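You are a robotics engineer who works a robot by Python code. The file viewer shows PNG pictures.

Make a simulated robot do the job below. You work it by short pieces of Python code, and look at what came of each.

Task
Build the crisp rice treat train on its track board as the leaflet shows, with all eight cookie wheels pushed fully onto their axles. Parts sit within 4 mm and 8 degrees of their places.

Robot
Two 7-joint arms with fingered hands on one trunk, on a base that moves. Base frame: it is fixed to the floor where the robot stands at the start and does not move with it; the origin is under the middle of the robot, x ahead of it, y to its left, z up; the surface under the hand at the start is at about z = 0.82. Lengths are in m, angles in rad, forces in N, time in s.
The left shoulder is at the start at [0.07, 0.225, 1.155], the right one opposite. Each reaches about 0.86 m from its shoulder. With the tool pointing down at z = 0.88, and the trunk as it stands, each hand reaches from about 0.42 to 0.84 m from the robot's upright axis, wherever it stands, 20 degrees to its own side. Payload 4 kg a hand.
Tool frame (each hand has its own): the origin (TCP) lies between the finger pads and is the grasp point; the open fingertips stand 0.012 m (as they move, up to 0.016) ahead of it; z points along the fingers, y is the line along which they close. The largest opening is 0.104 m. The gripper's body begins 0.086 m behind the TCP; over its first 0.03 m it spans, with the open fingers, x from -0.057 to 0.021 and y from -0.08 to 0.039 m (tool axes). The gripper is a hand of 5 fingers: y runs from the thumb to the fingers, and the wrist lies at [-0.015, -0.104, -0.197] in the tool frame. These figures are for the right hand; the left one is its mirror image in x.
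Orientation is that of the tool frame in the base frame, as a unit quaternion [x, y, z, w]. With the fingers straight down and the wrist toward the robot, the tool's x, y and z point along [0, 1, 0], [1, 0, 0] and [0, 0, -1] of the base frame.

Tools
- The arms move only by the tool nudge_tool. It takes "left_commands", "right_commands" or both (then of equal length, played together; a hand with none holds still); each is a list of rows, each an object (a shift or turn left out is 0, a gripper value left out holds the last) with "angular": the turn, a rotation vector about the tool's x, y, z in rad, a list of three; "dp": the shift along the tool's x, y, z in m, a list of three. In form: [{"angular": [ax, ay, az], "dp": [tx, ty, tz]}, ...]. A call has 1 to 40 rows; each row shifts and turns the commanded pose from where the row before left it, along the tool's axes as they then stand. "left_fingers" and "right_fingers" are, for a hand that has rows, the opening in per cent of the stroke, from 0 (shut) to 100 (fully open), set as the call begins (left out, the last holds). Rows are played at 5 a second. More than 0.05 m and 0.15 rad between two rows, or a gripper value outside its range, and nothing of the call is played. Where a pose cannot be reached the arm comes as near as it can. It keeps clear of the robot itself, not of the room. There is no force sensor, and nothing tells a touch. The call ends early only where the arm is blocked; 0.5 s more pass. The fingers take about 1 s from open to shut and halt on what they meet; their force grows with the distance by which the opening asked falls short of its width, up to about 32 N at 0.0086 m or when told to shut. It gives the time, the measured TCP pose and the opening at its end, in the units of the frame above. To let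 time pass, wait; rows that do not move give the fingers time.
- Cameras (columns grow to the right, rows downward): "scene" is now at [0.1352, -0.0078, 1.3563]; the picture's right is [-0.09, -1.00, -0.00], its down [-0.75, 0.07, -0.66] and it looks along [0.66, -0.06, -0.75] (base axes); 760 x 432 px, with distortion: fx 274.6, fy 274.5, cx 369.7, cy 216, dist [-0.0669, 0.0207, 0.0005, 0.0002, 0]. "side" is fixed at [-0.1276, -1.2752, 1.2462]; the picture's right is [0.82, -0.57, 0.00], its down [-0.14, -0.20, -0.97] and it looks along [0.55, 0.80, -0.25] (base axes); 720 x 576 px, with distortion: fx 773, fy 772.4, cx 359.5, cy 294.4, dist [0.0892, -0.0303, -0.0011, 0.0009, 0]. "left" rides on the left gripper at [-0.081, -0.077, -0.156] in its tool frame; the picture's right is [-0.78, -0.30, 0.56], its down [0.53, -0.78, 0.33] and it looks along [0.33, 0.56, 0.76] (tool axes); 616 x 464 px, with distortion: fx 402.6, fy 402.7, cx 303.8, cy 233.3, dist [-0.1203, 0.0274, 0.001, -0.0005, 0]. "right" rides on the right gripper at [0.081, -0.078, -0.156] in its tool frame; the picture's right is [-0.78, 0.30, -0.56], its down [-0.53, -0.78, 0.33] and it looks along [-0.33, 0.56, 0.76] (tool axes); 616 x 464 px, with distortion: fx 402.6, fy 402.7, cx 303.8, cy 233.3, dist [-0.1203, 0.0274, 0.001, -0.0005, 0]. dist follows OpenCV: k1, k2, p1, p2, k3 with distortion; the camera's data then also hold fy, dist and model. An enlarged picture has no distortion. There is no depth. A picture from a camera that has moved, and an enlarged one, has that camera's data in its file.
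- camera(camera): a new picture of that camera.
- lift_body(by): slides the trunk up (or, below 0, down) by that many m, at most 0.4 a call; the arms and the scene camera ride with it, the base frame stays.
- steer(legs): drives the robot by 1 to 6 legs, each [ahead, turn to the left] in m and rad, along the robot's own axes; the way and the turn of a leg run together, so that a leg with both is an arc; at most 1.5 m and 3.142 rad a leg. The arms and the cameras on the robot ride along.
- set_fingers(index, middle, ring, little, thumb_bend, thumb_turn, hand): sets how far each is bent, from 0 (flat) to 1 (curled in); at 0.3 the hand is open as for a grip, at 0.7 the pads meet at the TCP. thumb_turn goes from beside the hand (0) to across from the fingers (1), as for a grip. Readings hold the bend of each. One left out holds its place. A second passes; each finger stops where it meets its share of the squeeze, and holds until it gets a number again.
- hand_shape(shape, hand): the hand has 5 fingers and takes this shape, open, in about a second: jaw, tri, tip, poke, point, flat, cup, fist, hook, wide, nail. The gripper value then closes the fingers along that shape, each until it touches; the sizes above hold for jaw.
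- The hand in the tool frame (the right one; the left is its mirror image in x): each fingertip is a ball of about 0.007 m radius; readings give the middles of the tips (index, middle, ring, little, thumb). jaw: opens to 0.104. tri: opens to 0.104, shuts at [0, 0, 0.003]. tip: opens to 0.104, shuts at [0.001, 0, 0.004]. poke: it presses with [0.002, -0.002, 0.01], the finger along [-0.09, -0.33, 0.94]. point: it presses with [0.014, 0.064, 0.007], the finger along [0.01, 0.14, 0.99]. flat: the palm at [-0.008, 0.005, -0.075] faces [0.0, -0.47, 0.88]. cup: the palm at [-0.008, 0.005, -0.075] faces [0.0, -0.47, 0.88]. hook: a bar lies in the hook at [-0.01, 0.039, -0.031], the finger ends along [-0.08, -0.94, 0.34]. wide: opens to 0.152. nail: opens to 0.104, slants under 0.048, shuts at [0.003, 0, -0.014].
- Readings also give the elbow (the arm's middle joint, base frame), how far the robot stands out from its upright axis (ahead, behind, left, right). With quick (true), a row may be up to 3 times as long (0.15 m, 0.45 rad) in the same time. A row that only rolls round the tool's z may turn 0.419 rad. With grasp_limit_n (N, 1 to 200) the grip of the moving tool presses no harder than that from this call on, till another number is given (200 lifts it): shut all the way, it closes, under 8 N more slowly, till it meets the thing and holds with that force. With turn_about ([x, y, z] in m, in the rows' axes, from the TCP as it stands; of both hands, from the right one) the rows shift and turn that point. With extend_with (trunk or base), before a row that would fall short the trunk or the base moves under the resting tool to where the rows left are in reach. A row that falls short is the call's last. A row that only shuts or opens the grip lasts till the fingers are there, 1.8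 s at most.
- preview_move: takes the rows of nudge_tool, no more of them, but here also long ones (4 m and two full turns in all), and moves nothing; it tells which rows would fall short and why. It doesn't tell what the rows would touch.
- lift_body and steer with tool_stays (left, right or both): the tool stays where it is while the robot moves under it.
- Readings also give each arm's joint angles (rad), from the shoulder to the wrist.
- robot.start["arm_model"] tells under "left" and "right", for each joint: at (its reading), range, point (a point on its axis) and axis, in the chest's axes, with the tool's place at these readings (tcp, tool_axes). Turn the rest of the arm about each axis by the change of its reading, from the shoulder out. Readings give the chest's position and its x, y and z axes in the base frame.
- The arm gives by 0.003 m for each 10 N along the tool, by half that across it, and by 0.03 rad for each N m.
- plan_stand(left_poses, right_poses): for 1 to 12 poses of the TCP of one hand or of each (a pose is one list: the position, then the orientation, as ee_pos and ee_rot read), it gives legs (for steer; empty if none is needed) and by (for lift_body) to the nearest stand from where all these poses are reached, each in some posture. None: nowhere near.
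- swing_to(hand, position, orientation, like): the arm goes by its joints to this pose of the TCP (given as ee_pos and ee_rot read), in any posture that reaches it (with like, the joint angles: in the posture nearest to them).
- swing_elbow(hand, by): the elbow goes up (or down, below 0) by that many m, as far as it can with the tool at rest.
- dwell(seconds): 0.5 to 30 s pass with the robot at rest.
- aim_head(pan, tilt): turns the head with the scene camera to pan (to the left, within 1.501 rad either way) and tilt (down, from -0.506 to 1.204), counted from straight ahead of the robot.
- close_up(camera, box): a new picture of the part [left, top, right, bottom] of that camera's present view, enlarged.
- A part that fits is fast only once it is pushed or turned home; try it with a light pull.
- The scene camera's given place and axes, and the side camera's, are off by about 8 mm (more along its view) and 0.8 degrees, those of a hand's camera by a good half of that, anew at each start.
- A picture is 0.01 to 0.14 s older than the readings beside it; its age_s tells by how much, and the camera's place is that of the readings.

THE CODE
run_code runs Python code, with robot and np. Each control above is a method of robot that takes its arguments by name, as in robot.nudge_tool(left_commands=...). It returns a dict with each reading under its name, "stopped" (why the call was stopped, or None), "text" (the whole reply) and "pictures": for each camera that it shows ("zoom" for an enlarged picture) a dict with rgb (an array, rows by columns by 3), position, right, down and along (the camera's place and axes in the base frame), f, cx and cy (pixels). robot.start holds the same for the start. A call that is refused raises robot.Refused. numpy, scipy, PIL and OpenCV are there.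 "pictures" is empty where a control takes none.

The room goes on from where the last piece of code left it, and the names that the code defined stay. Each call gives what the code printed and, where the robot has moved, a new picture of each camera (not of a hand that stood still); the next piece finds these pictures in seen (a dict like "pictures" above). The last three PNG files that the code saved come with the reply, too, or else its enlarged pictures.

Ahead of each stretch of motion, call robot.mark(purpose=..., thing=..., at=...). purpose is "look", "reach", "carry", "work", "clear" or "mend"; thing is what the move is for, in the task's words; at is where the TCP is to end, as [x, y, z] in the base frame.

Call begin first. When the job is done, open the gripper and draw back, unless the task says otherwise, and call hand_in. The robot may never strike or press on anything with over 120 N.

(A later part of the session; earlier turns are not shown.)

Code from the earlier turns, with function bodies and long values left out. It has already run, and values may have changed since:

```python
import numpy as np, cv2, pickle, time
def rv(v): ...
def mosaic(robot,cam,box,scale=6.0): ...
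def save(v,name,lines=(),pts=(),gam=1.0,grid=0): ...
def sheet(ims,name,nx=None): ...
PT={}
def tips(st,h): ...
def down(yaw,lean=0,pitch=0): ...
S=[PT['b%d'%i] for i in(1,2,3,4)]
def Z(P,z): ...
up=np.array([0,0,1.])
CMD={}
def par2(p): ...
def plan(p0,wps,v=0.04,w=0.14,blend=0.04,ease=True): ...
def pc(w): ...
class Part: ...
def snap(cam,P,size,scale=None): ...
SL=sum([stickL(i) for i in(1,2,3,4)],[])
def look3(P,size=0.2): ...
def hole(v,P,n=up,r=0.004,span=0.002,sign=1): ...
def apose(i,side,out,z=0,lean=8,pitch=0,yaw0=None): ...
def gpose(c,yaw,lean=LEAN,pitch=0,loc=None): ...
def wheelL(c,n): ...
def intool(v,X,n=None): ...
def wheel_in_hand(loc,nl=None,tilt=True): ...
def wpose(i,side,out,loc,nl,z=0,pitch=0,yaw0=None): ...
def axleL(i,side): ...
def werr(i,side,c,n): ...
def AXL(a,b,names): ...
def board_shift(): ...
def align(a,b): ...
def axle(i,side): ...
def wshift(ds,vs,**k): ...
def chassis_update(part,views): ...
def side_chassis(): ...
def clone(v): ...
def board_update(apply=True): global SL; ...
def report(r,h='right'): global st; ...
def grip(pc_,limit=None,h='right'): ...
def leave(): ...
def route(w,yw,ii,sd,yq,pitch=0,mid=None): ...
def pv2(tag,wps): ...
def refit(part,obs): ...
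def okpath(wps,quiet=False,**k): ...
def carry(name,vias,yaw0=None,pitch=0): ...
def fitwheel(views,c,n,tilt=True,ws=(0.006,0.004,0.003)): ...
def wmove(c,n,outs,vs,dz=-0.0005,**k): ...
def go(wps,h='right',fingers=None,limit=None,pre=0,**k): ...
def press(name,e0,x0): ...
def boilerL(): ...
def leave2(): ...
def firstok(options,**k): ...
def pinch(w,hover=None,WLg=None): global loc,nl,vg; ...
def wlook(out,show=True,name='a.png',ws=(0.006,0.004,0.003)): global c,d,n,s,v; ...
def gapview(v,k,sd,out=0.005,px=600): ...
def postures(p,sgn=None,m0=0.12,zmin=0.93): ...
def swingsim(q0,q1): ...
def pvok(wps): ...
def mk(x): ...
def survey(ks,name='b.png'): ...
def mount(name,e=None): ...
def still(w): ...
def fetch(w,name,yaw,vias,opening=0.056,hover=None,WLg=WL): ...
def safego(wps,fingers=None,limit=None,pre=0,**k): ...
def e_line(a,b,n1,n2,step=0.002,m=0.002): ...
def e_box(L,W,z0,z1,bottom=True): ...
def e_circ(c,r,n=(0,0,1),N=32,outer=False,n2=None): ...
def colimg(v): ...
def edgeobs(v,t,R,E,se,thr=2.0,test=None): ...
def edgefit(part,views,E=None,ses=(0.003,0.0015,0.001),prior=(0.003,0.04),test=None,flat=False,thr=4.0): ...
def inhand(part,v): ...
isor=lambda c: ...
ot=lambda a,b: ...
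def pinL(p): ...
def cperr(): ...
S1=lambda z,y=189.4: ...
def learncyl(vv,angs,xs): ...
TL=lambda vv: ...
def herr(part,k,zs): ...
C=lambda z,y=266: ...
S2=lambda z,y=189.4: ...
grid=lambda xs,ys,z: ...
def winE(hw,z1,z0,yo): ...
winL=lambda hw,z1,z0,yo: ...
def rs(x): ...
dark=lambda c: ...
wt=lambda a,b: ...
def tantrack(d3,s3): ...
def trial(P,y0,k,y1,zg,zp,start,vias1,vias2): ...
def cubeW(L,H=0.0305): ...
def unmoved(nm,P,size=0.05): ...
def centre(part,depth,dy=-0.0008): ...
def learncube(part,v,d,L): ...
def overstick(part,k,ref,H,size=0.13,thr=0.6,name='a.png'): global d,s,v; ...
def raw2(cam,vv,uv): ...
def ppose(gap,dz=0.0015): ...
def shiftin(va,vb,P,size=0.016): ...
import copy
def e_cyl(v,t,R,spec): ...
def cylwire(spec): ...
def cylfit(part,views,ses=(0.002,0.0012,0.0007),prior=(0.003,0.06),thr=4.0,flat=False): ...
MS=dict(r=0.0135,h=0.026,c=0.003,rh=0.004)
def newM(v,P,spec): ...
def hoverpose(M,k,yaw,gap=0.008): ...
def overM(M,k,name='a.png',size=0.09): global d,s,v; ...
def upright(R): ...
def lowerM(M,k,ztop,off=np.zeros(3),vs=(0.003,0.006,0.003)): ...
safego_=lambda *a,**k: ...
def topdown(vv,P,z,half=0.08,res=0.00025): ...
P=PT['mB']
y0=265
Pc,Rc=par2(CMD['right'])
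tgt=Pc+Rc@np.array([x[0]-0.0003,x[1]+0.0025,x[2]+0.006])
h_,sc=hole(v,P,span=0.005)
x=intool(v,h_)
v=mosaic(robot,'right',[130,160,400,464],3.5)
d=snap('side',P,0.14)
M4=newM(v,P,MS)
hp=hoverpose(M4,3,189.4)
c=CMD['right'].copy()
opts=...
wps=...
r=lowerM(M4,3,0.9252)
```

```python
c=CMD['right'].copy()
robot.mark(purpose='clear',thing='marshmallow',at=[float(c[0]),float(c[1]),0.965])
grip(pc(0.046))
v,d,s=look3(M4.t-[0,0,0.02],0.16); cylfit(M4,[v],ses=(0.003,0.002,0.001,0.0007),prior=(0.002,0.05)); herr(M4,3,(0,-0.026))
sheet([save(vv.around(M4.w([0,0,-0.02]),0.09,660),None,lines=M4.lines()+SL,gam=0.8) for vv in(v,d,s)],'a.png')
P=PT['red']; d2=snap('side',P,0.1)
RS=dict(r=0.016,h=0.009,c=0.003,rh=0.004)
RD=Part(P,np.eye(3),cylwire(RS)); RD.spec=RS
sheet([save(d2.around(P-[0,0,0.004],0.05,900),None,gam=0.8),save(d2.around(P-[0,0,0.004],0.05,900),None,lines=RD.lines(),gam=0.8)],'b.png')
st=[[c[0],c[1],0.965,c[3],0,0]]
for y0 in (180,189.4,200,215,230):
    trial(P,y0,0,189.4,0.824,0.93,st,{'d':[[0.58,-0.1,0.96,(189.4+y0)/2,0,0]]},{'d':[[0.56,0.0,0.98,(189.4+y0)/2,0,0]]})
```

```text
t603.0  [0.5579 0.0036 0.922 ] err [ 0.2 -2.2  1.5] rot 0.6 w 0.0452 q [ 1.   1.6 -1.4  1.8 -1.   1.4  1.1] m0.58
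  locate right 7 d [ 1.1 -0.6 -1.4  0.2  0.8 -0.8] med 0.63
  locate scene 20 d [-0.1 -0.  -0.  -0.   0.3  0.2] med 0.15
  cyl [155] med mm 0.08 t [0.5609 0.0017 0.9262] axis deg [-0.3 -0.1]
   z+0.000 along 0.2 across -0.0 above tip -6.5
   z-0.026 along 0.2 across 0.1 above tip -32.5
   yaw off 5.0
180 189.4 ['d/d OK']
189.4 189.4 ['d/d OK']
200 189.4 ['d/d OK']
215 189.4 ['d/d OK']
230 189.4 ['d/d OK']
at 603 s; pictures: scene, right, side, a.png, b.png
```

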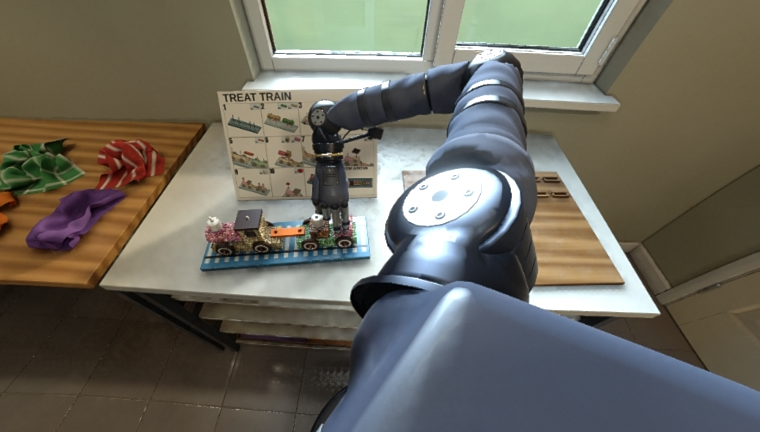

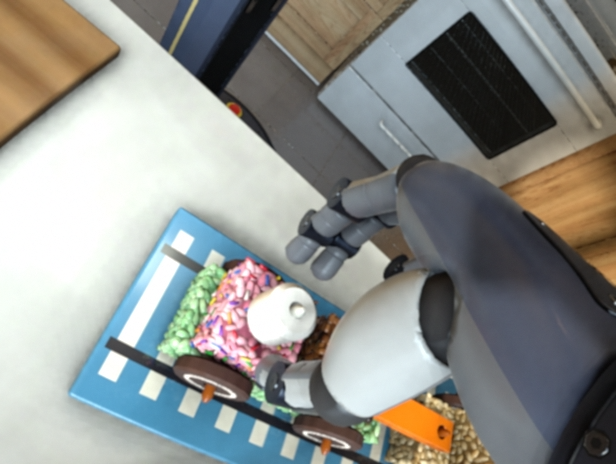

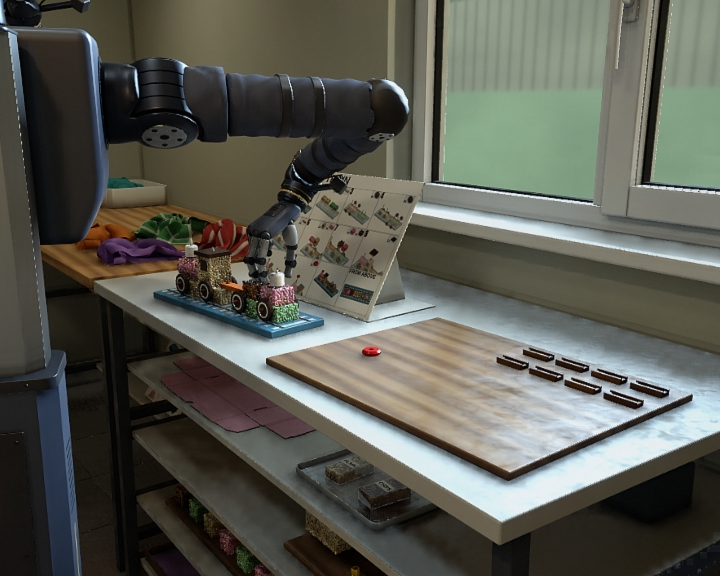

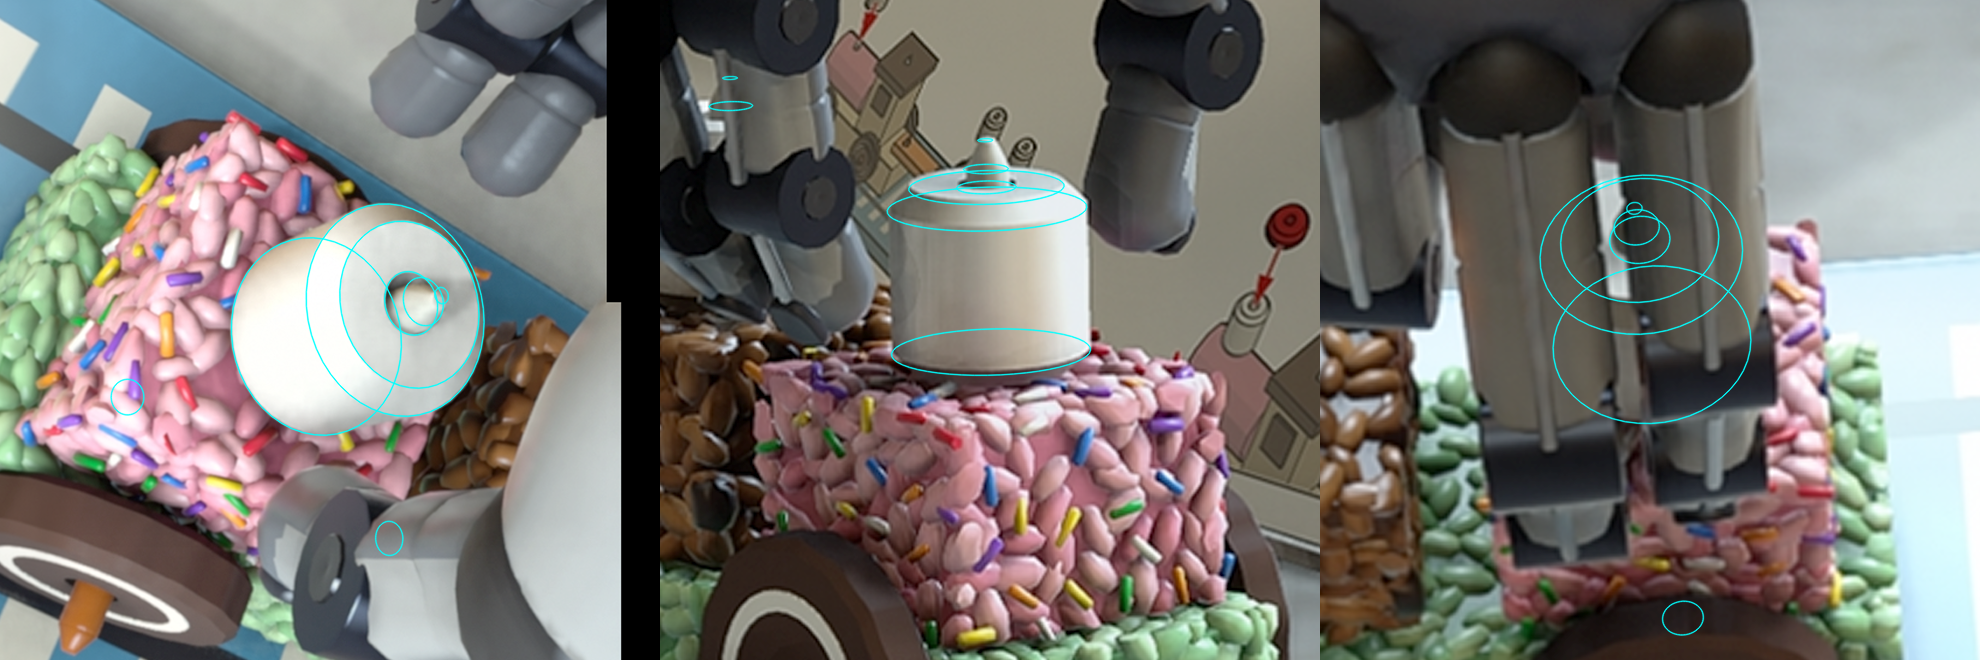

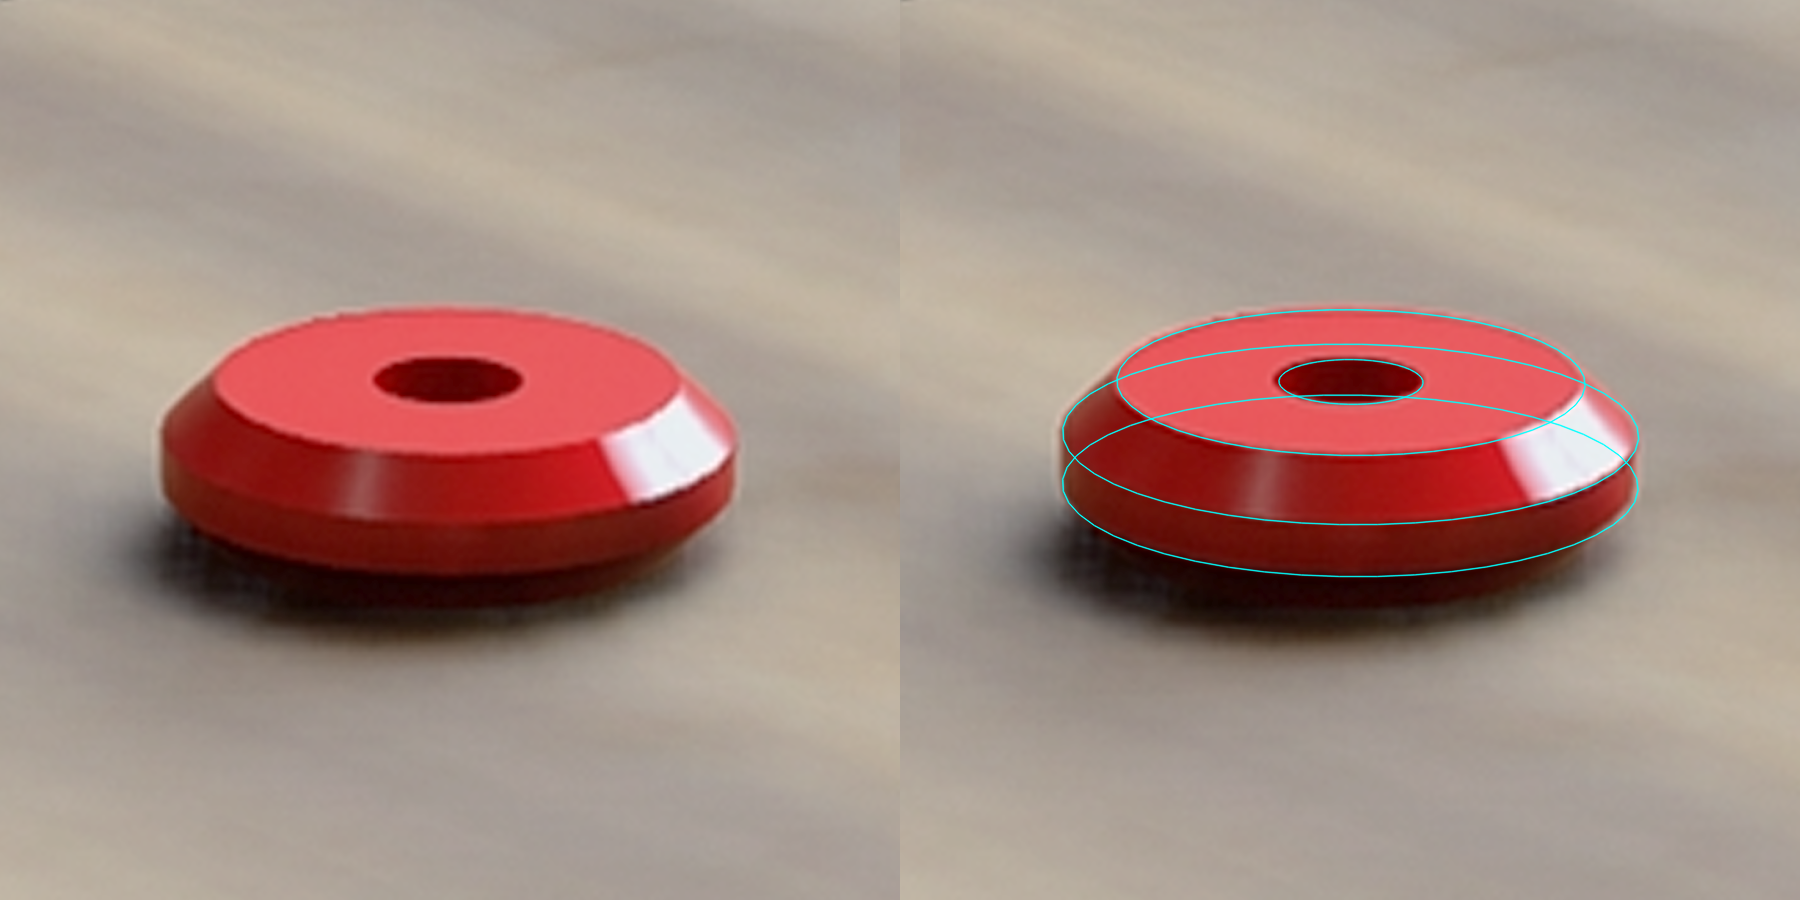

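```python
P=PT['red']; c=CMD['right'].copy(); y0=182
safego([[c[0],c[1],0.966,c[3],0,0,0.014]],ease=False)
robot.mark(purpose='reach',thing='red candy',at=[float(P[0]),float(P[1]),0.826])
r=robot.hand_shape(shape='nail',hand='right'); report(r,'right')
Rc=down(y0,0,0); hp=Z(P,0.845)-Rc@[0.002,0,0]+[-0.001,0.002,0]
wps=[[0.575,-0.08,0.962,187,0,0],[hp[0]-0.003,hp[1]+0.025,0.89,y0,0,0],[*hp,y0,0,0]]
assert okpath(wps)
r=go(wps,fingers=pc(0.042)); print(np.round(r['right_fingertips'],4))
v=mosaic(robot,'right',[130,160,400,464],3.5); d=snap('side',P+[0,0,0.01],0.14)
RD=newM(v,P,RS)
sheet([save(vv.around(P+[0,0,0.008],0.09,900),None,lines=RD.lines(),gam=0.7) for vv in(v,d)],'a.png')
```

```text
t604.4  [0.5584 0.0034 0.9666] err [ 0.7 -2.4  0.6] rot 0.5 w 0.0452 q [ 1.1  1.6 -1.3  1.8 -1.   1.5  1.2] m0.46
t605.3  [0.5584 0.0035 0.9664] err [ 0.7 -2.3  0.4] rot 0.5 w 0.1021 q [ 1.1  1.6 -1.3  1.8 -1.   1.5  1.2] m0.46
t607.8  [ 0.5915 -0.2643  0.8451] err [ 0.2 -2.5  0.1] rot 0.3 w 0.0421 q [ 1.   2.  -2.   1.7 -0.9  1.2  0.4] m0.57
[[ 0.0009  0.0276 -0.0139]
 [-0.0088 -0.004  -0.0469]
 [-0.0241 -0.0065 -0.0545]
 [-0.0359 -0.0079 -0.0613]
 [ 0.0012 -0.0294 -0.015 ]]
  cyl [139] med mm 0.07 t [ 0.5922 -0.2659  0.8415] axis deg [-0.3  0.3]
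  in hand [ 1.7 -0.3  2.7] axis [-0.4  0.4]
at 608 s; pictures: scene, right, side, a.png
```

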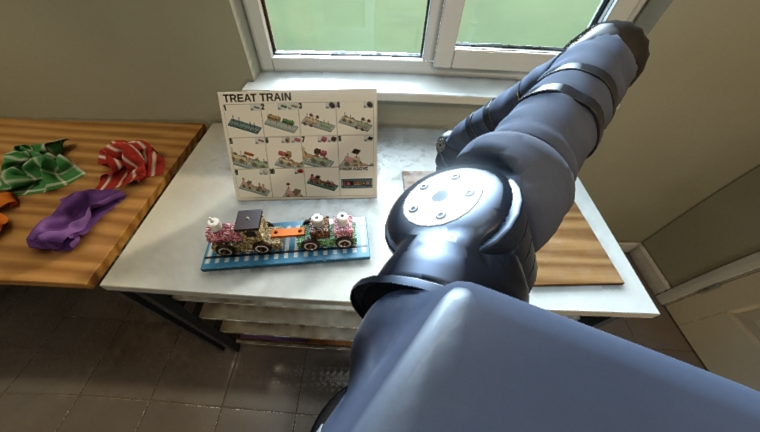

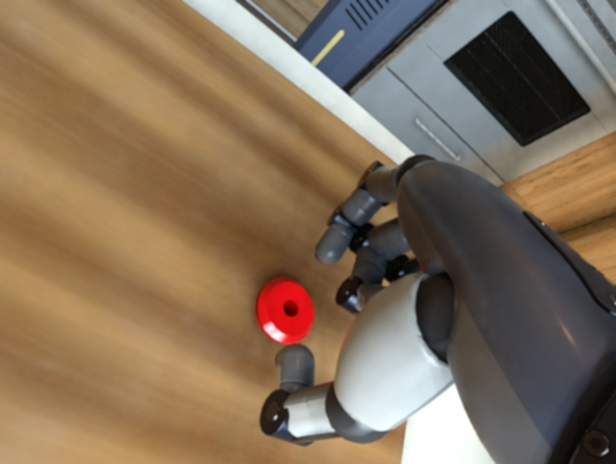

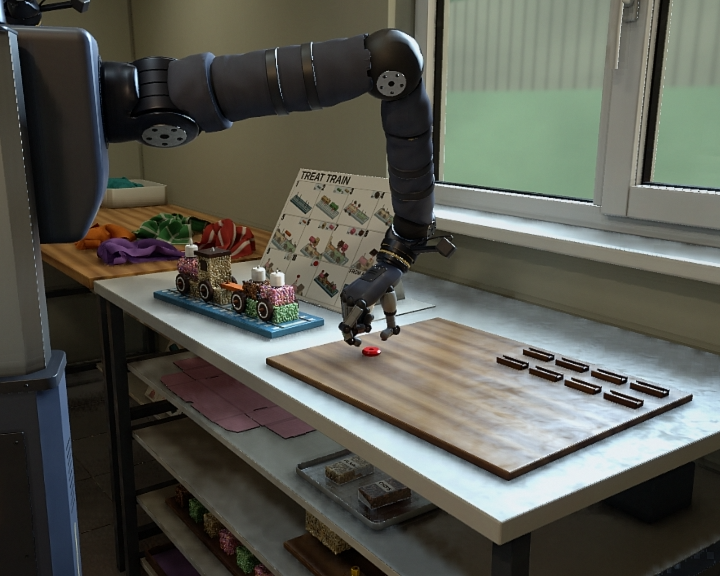

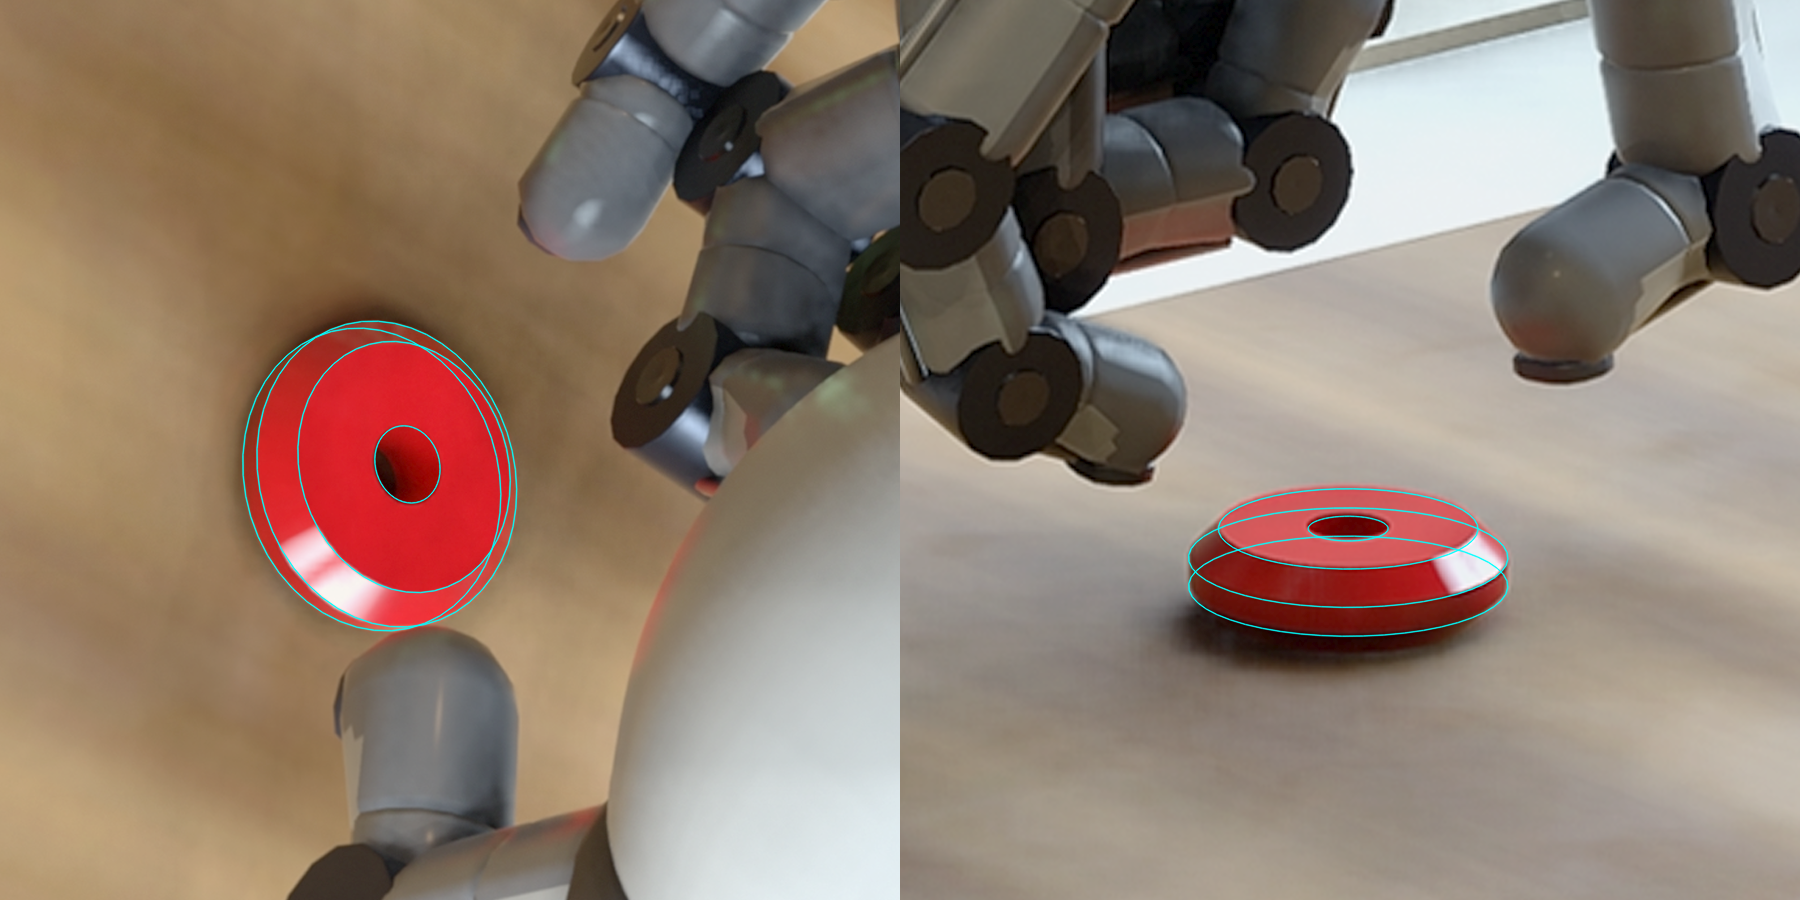

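```python
Pc,Rc=par2(CMD['right']); tgt=Pc+Rc@np.array([0.0,0.0008,0]); tgt[2]=0.8253
wps=[[tgt[0],tgt[1],0.831,y0,0,0,0.007],[*tgt,y0,0,0,0.003]]; assert okpath(wps)
r=go(wps,ease=False); print(np.round(r['right_fingertips'],4)[[0,4]], tips(r,'right')[[0,4]])
v=mosaic(robot,'right',[130,160,400,464],3.5); RD=newM(v,P,RS); va=v
assert abs(RD.tl[0]-0.0015)<0.0016
r=grip(0,5); print(np.round(r['right_fingertips'],4)[[0,4]], tips(r,'right')[[0,4]])
v=mosaic(robot,'right',[130,160,400,464],3.5); d=snap('side',P+[0,0,0.005],0.14)
RD=newM(v,P,RS)
sheet([save(vv.around(P+[0,0,0.0],0.08,900),None,lines=RD.lines(),gam=0.7) for vv in(v,d)],'a.png')
```

```text
t609.0  [ 0.5914 -0.2638  0.8249] err [ 0.9 -1.9 -0.4] rot 0.3 w 0.0421 q [ 1.   1.9 -2.1  1.7 -0.9  1.1  0.4] m0.51
[[ 0.0009  0.0276 -0.0139]
 [ 0.0012 -0.0294 -0.015 ]] [[ 0.5639 -0.2658  0.8388]
 [ 0.6208 -0.2639  0.8399]]
  cyl [136] med mm 0.06 t [ 0.5916 -0.2664  0.8415] axis deg [0.1 0.2]
  in hand [  2.8  -0.1 -16. ] axis [-0.2  0. ]
t610.1  [ 0.5915 -0.2641  0.8252] err [ 1.  -2.2 -0.1] rot 0.3 w 0.028 q [ 1.   1.9 -2.1  1.7 -0.9  1.1  0.4] m0.51
[[ 0.0017  0.0202 -0.0137]
 [ 0.0013 -0.0229 -0.015 ]] [[ 0.5714 -0.2666  0.8389]
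 [ 0.6144 -0.2645  0.8402]]
  cyl [130] med mm 0.06 t [ 0.5926 -0.2665  0.8416] axis deg [-0.2 -0.2]
  in hand [  2.6  -1.  -15.8] axis [0.1 0.3]
at 610 s; pictures: scene, right, side, a.png
```

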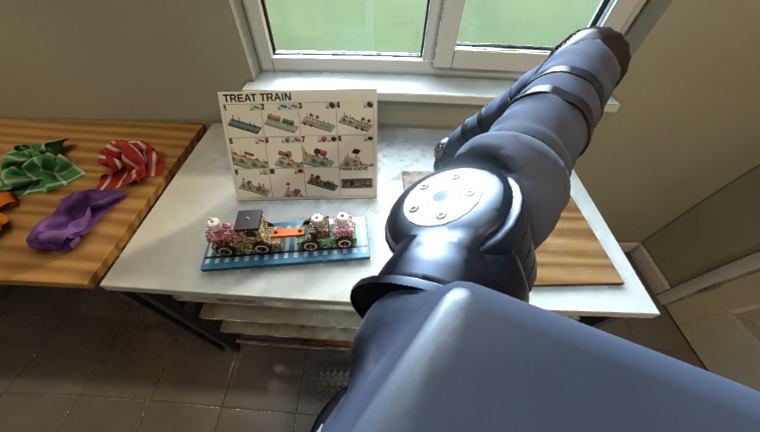

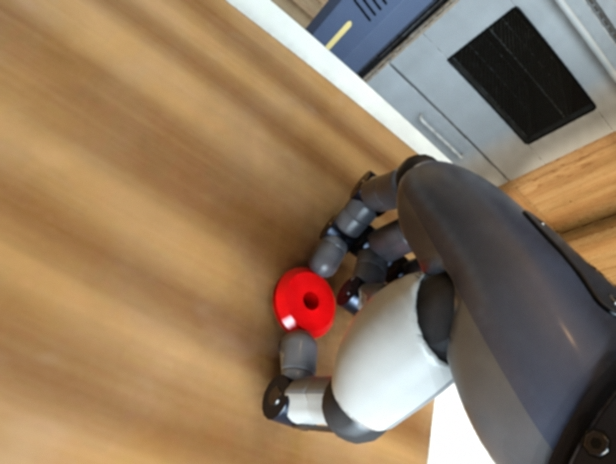

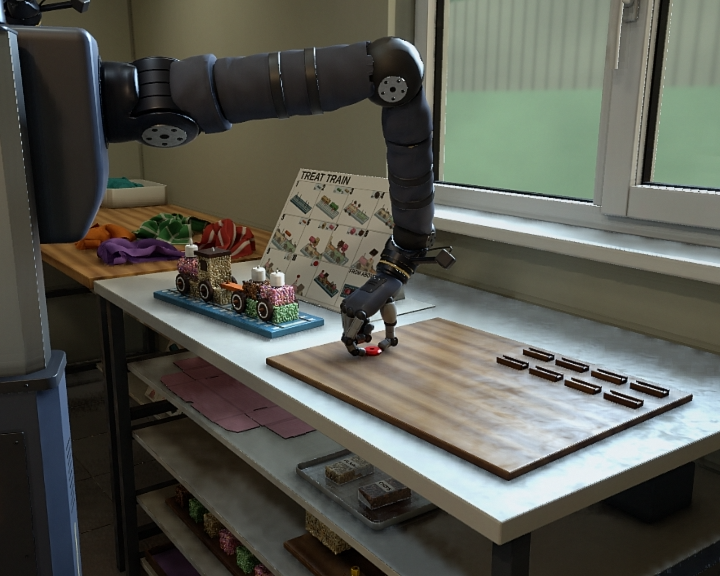

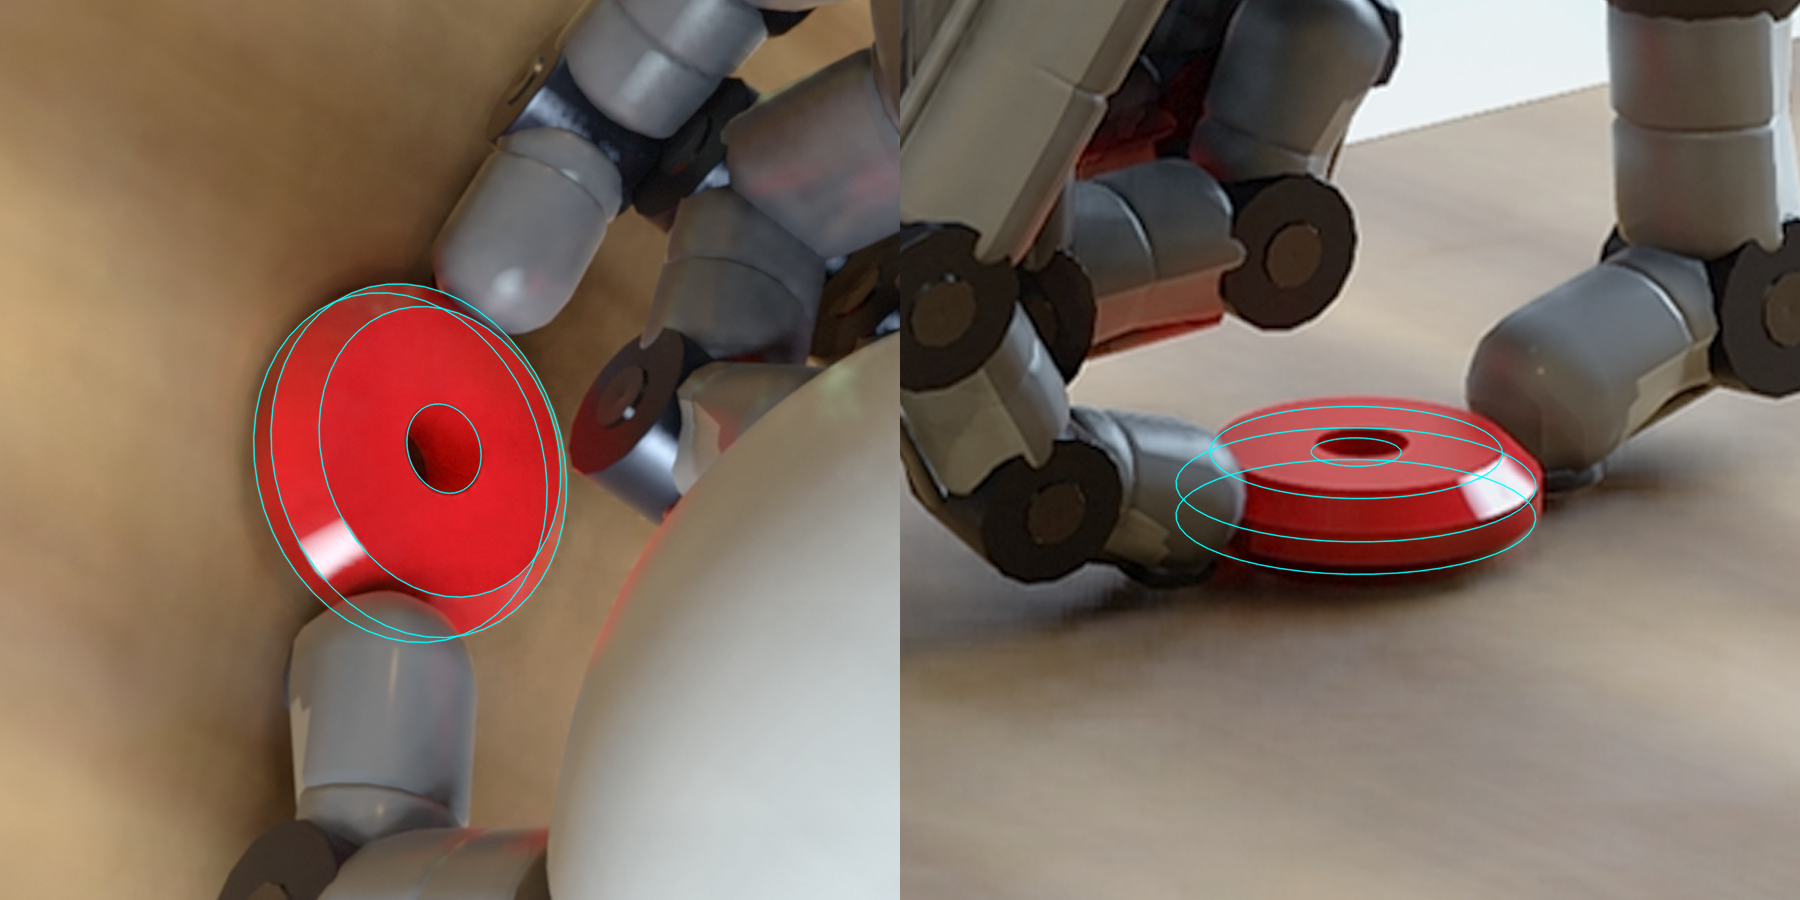

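```python
c=CMD['right'].copy(); tl0=RD.tl.copy()
hp=hoverpose(RD,0,189.4,gap=0.007)
robot.mark(purpose='carry',thing='red candy',at=[float(hp[0]),float(hp[1]),0.933])
wps=[[c[0],c[1],0.857,c[3],0,0,0.008]]; assert okpath(wps,ease=False)
r=go(wps,ease=False); print(np.round(r['right_fingertips'],4)[[0,4]])
RD.ride(); v=mosaic(robot,'right',[130,160,400,464],3.5); d=snap('side',RD.t,0.14)
cylfit(RD,[v],prior=(0.001,0.06)); x,n=intool(v,RD.t,RD.R); print(np.round(x*1e3,1),np.round(tl0*1e3,1),np.degrees(n[:2,2]))
sheet([save(vv.around(RD.t,0.08,900),None,lines=RD.lines(),gam=0.7) for vv in(v,d)],'a.png')
```

```text
t611.4  [ 0.5902 -0.2643  0.8584] err [-0.3 -2.4  1.4] rot 0.3 w 0.0258 q [ 1.   2.  -2.   1.7 -0.9  1.2  0.5] m0.54
[[ 0.0017  0.0199 -0.0133]
 [ 0.0023 -0.022  -0.015 ]]
  cyl [133] med mm 0.07 t [ 0.5897 -0.2672  0.8725] axis deg [-0.9 -0.1]
[  2.5  -0.1 -14.7] [  2.6  -1.  -15.8] [0.1261 0.9771]
at 611 s; pictures: scene, right, side, a.png
```

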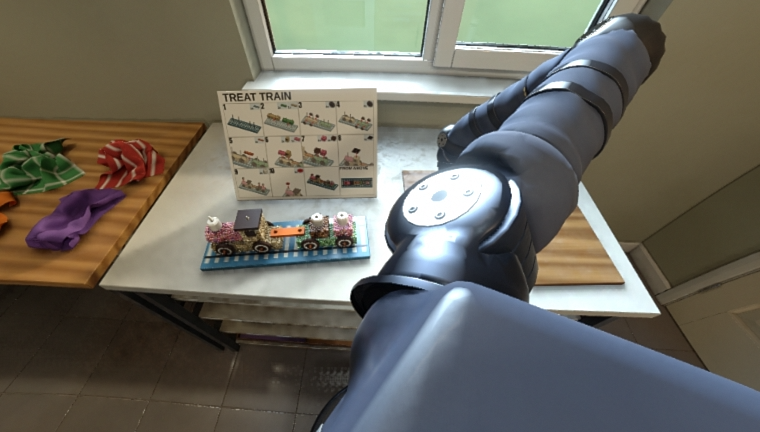

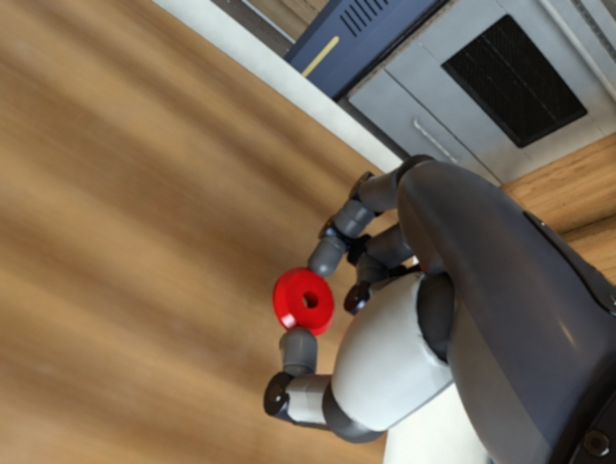

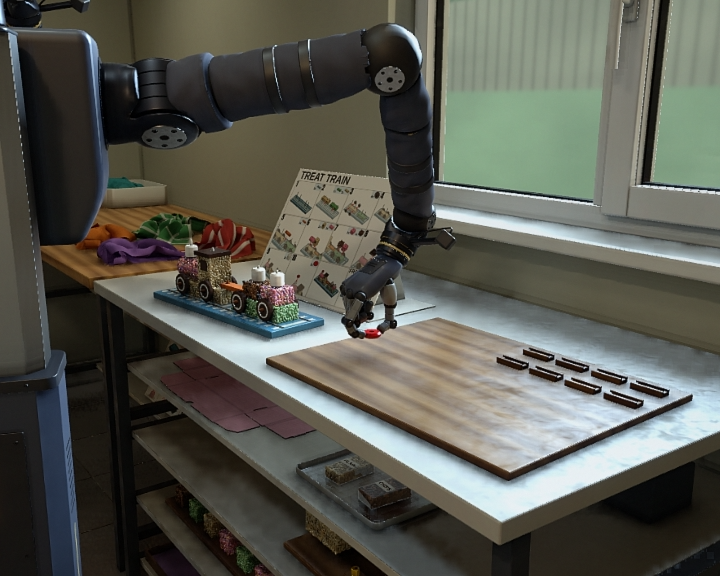

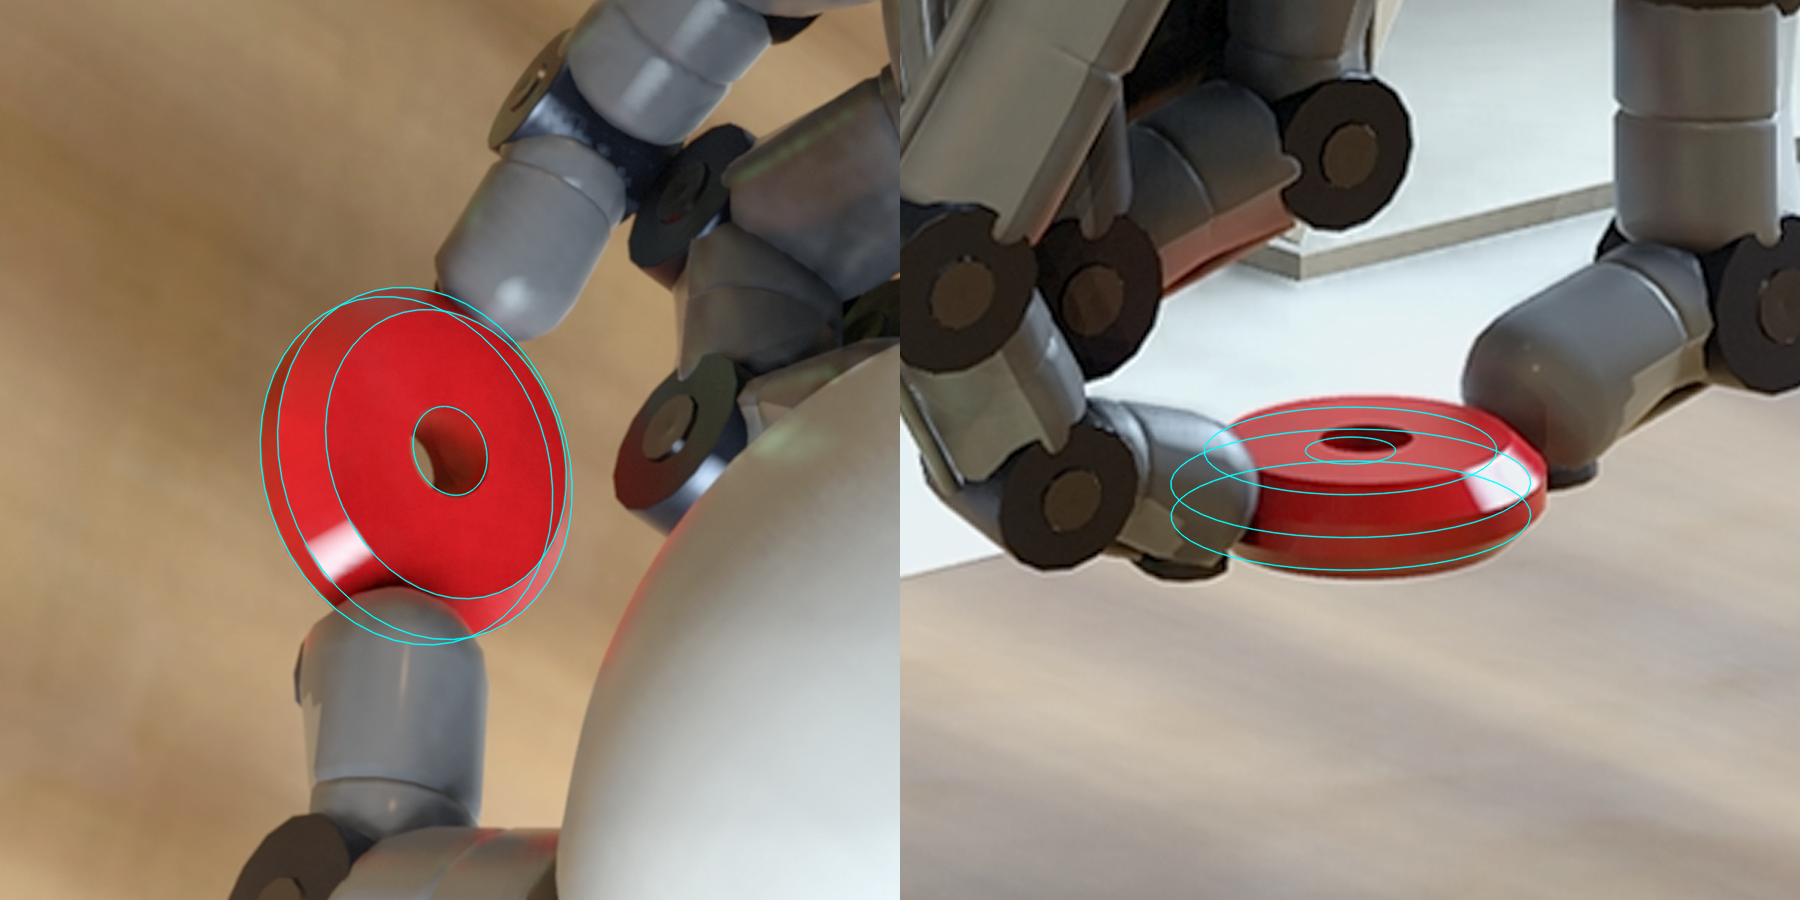

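```python
vb=v
def camframe(vv,part):
    p,R=vv.pose(); return R.T@(part.t-p)
# same depth for both: compare directions only
v1=v; q1=camframe(v1,RD); print(q1, q1[:2]/q1[2]*402.6)
Rt=Part(P,np.eye(3),cylwire(RS)); Rt.spec=RS; cylfit(Rt,[va],prior=(0.001,0.06)); q0=camframe(va,Rt); print(q0,q0[:2]/q0[2]*402.6)
RD2=copy.copy(RD); cylfit(RD2,[v,d],prior=(0.003,0.06)); print(np.round(intool(v,RD2.t)*1e3,1))
RD.tl=np.array([0.0028,-0.0008,-0.0158]); RD.Rl=n
hp=hoverpose(RD,0,189.4,gap=0.007); hp[1]+=0.002; c=CMD['right'].copy(); print(np.round(hp,4))
wps=[[0.585,-0.2,0.93,184,0,0],[0.565,-0.05,0.965,187,0,0],[hp[0]+0.004,hp[1]-0.03,0.965,189.4,0,0],[*hp,0.010]]
print(pvok(wps+[[hp[0],hp[1],0.93,189.4,0,0]]),okpath(wps),len(plan(c,wps)))
```

```text
[0.0029 0.0291 0.1768] [ 6.5316 66.3208]
  cyl [137] med mm 0.07 t [ 0.5916 -0.2664  0.8415] axis deg [0.1 0.2]
[0.0033 0.0285 0.1757] [ 7.6517 65.3575]
  cyl [135, 108] med mm 0.14 t [ 0.5905 -0.2678  0.8736] axis deg [-1.2  0.2]
[  3.2  -0.8 -15.8]
[  0.511    0.3002   0.9546 189.4      0.       0.    ]
(99, '') True 19
at 611 s; pictures: scene, side
```

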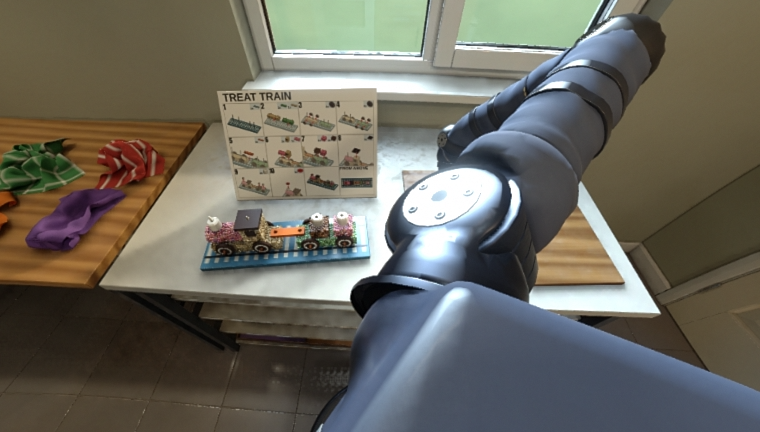

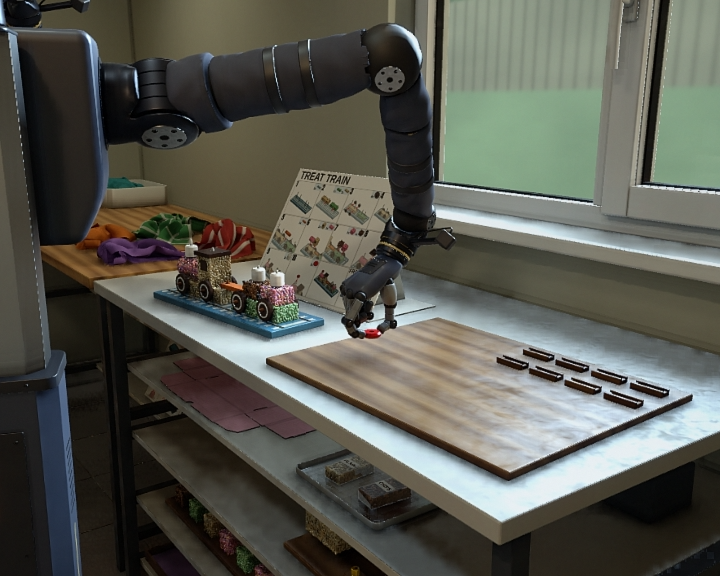

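```python
r=go(wps); print(np.round(r['right_fingertips'],4)[[0,4]])
overM(RD,0); print(camframe(v,RD)[:2]/camframe(v,RD)[2]*402.6)
```

```text
t615.7  [0.5097 0.2977 0.9561] err [-1.3 -2.5  1.5] rot 0.2 w 0.0265 q [ 1.3  0.7 -1.3  1.  -1.2  1.7  1.3] m0.32
[[ 0.0011  0.0201 -0.0142]
 [ 0.0029 -0.0221 -0.015 ]]
  locate right 6 d [-0.  -0.2 -0.6  0.2 -0.5 -0.3] med 0.48
  locate scene 25 d [ 0.  -0.1 -0.1 -0.3  0.1  0.2] med 0.08
  cyl [137] med mm 0.12 t [0.5111 0.2955 0.9719] axis deg [1.4 0.9]
  hand cam only; in hand [  2.7  -0.5 -14.9]
   z+0.000 along -0.2 across -1.1 above tip 17.6
   z-0.009 along -0.0 across -1.3 above tip 8.6
   yaw off -2.4
[ 6.2161 66.8294]
at 616 s; pictures: scene, right, side, a.png
```

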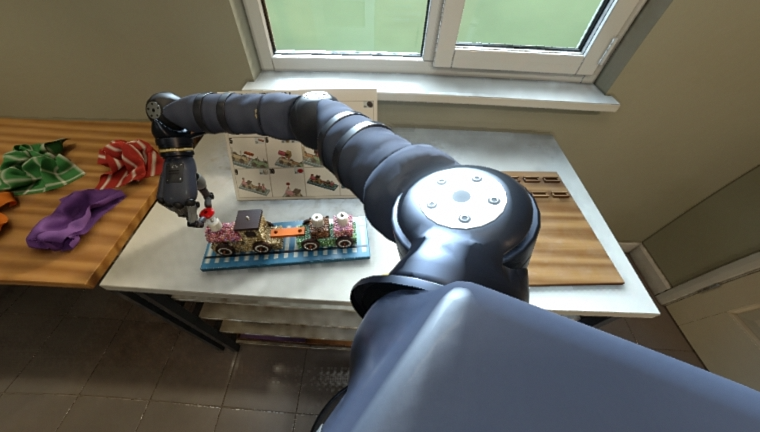

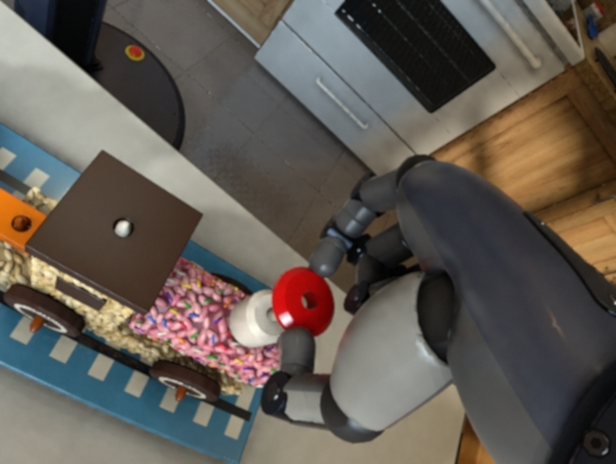

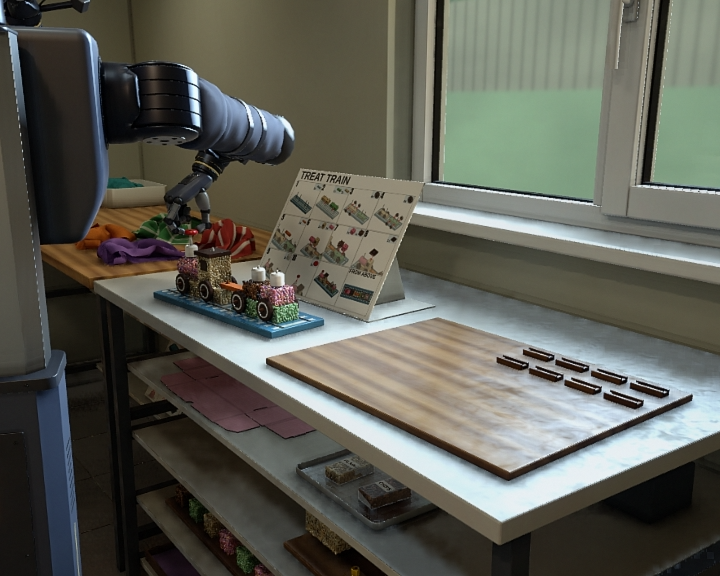

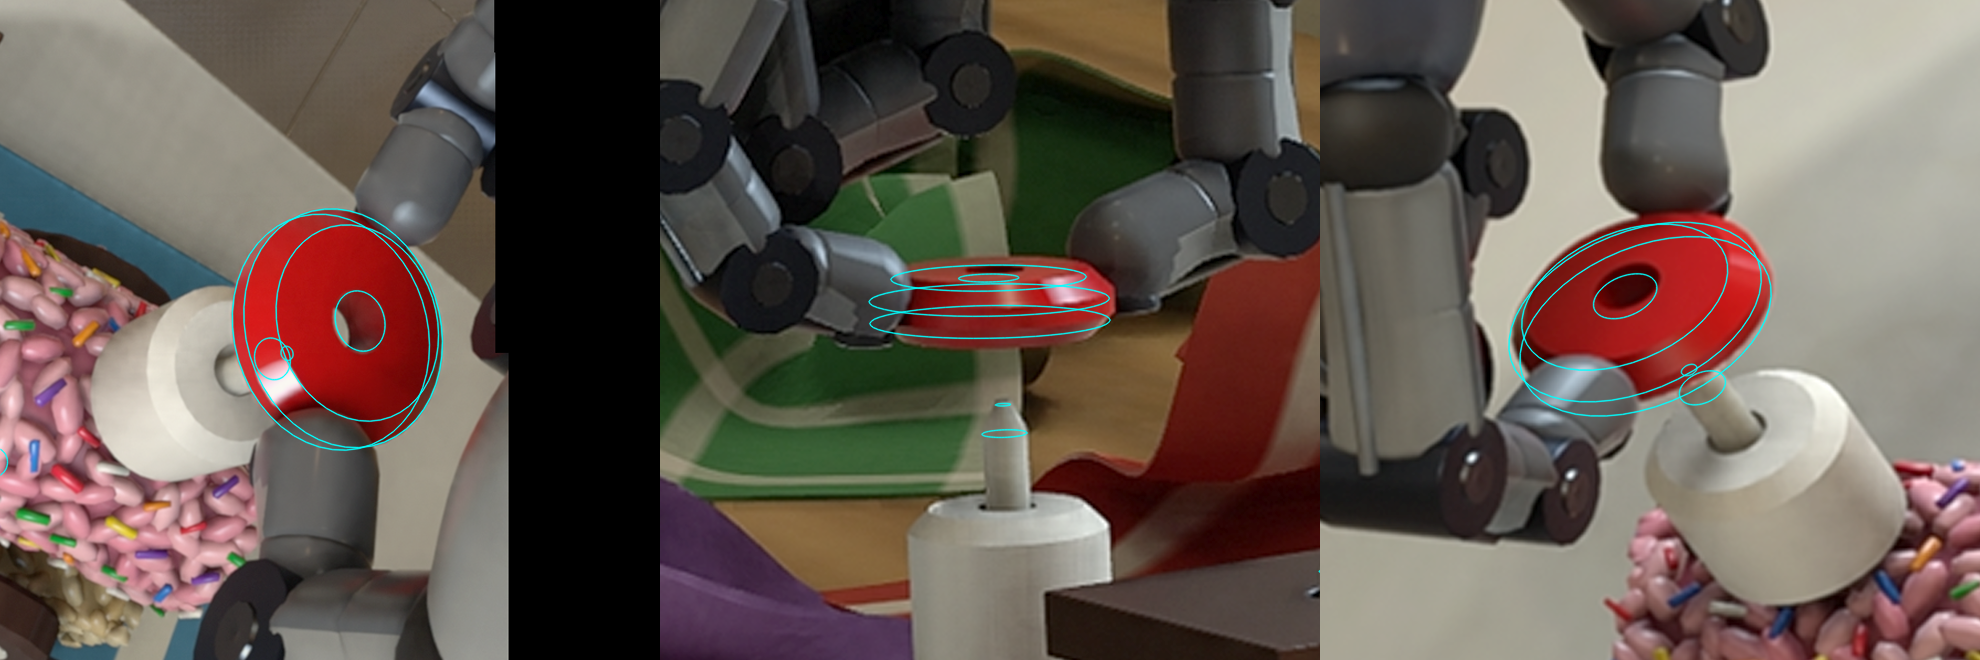

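```python
cylfit(RD,[v,d,s],prior=(0.003,0.03)); herr(RD,0,(0,-0.009))
assert np.linalg.norm((RD.t-Z(S[0],0))[:2])<0.003 and abs(RD.t[2]-0.973)<0.002
RD.R=rv(0.5*np.cross(RD.R[:,2],up))@RD.R
r=lowerM(RD,0,0.9492,vs=(0.003,0.004,0.002))
RD.hold(); overM(RD,0); cylfit(RD,[v,d,s],prior=(0.003,0.03)); herr(RD,0,(0,-0.009)); print(camframe(v,RD)[:2]/camframe(v,RD)[2]*402.6)
```

```text
cyl [133, 97, 114] med mm 0.16 t [0.5119 0.2951 0.9731] axis deg [1.1 1.4]
   z+0.000 along 0.4 across -0.5 above tip 18.7
   z-0.009 along 0.6 across -0.7 above tip 9.7
   yaw off -2.4
t617.5  [0.5114 0.2967 0.9338] err [-0.2 -4.2  3.1] rot 0.3 w 0.027 q [ 1.3  0.7 -1.3  0.9 -1.2  1.6  1.3] m0.37
  in hand [  1.   -0.8 -15.4]
  locate right 6 d [ 0.4 -0.1 -1.5  0.4 -0.5 -1.1] med 0.47
  locate scene 21 d [ 0.1 -0.1 -0.1 -0.   0.   0. ] med 0.1
  cyl [132] med mm 0.09 t [0.5115 0.2951 0.948 ] axis deg [0.2 0.1]
  hand cam only; in hand [  2.3  -0.5 -15.1]
   z+0.000 along 0.3 across -0.8 above tip -6.3
   z-0.009 along 0.3 across -0.8 above tip -15.3
   yaw off -2.4
  cyl [129, 92, 99] med mm 0.15 t [0.5122 0.2947 0.9491] axis deg [-0.   0.3]
   z+0.000 along 0.9 across -0.2 above tip -5.2
   z-0.009 along 1.0 across -0.2 above tip -14.2
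   yaw off -2.4
[ 7.2936 67.1129]
at 618 s; pictures: scene, right, side, a.png
```

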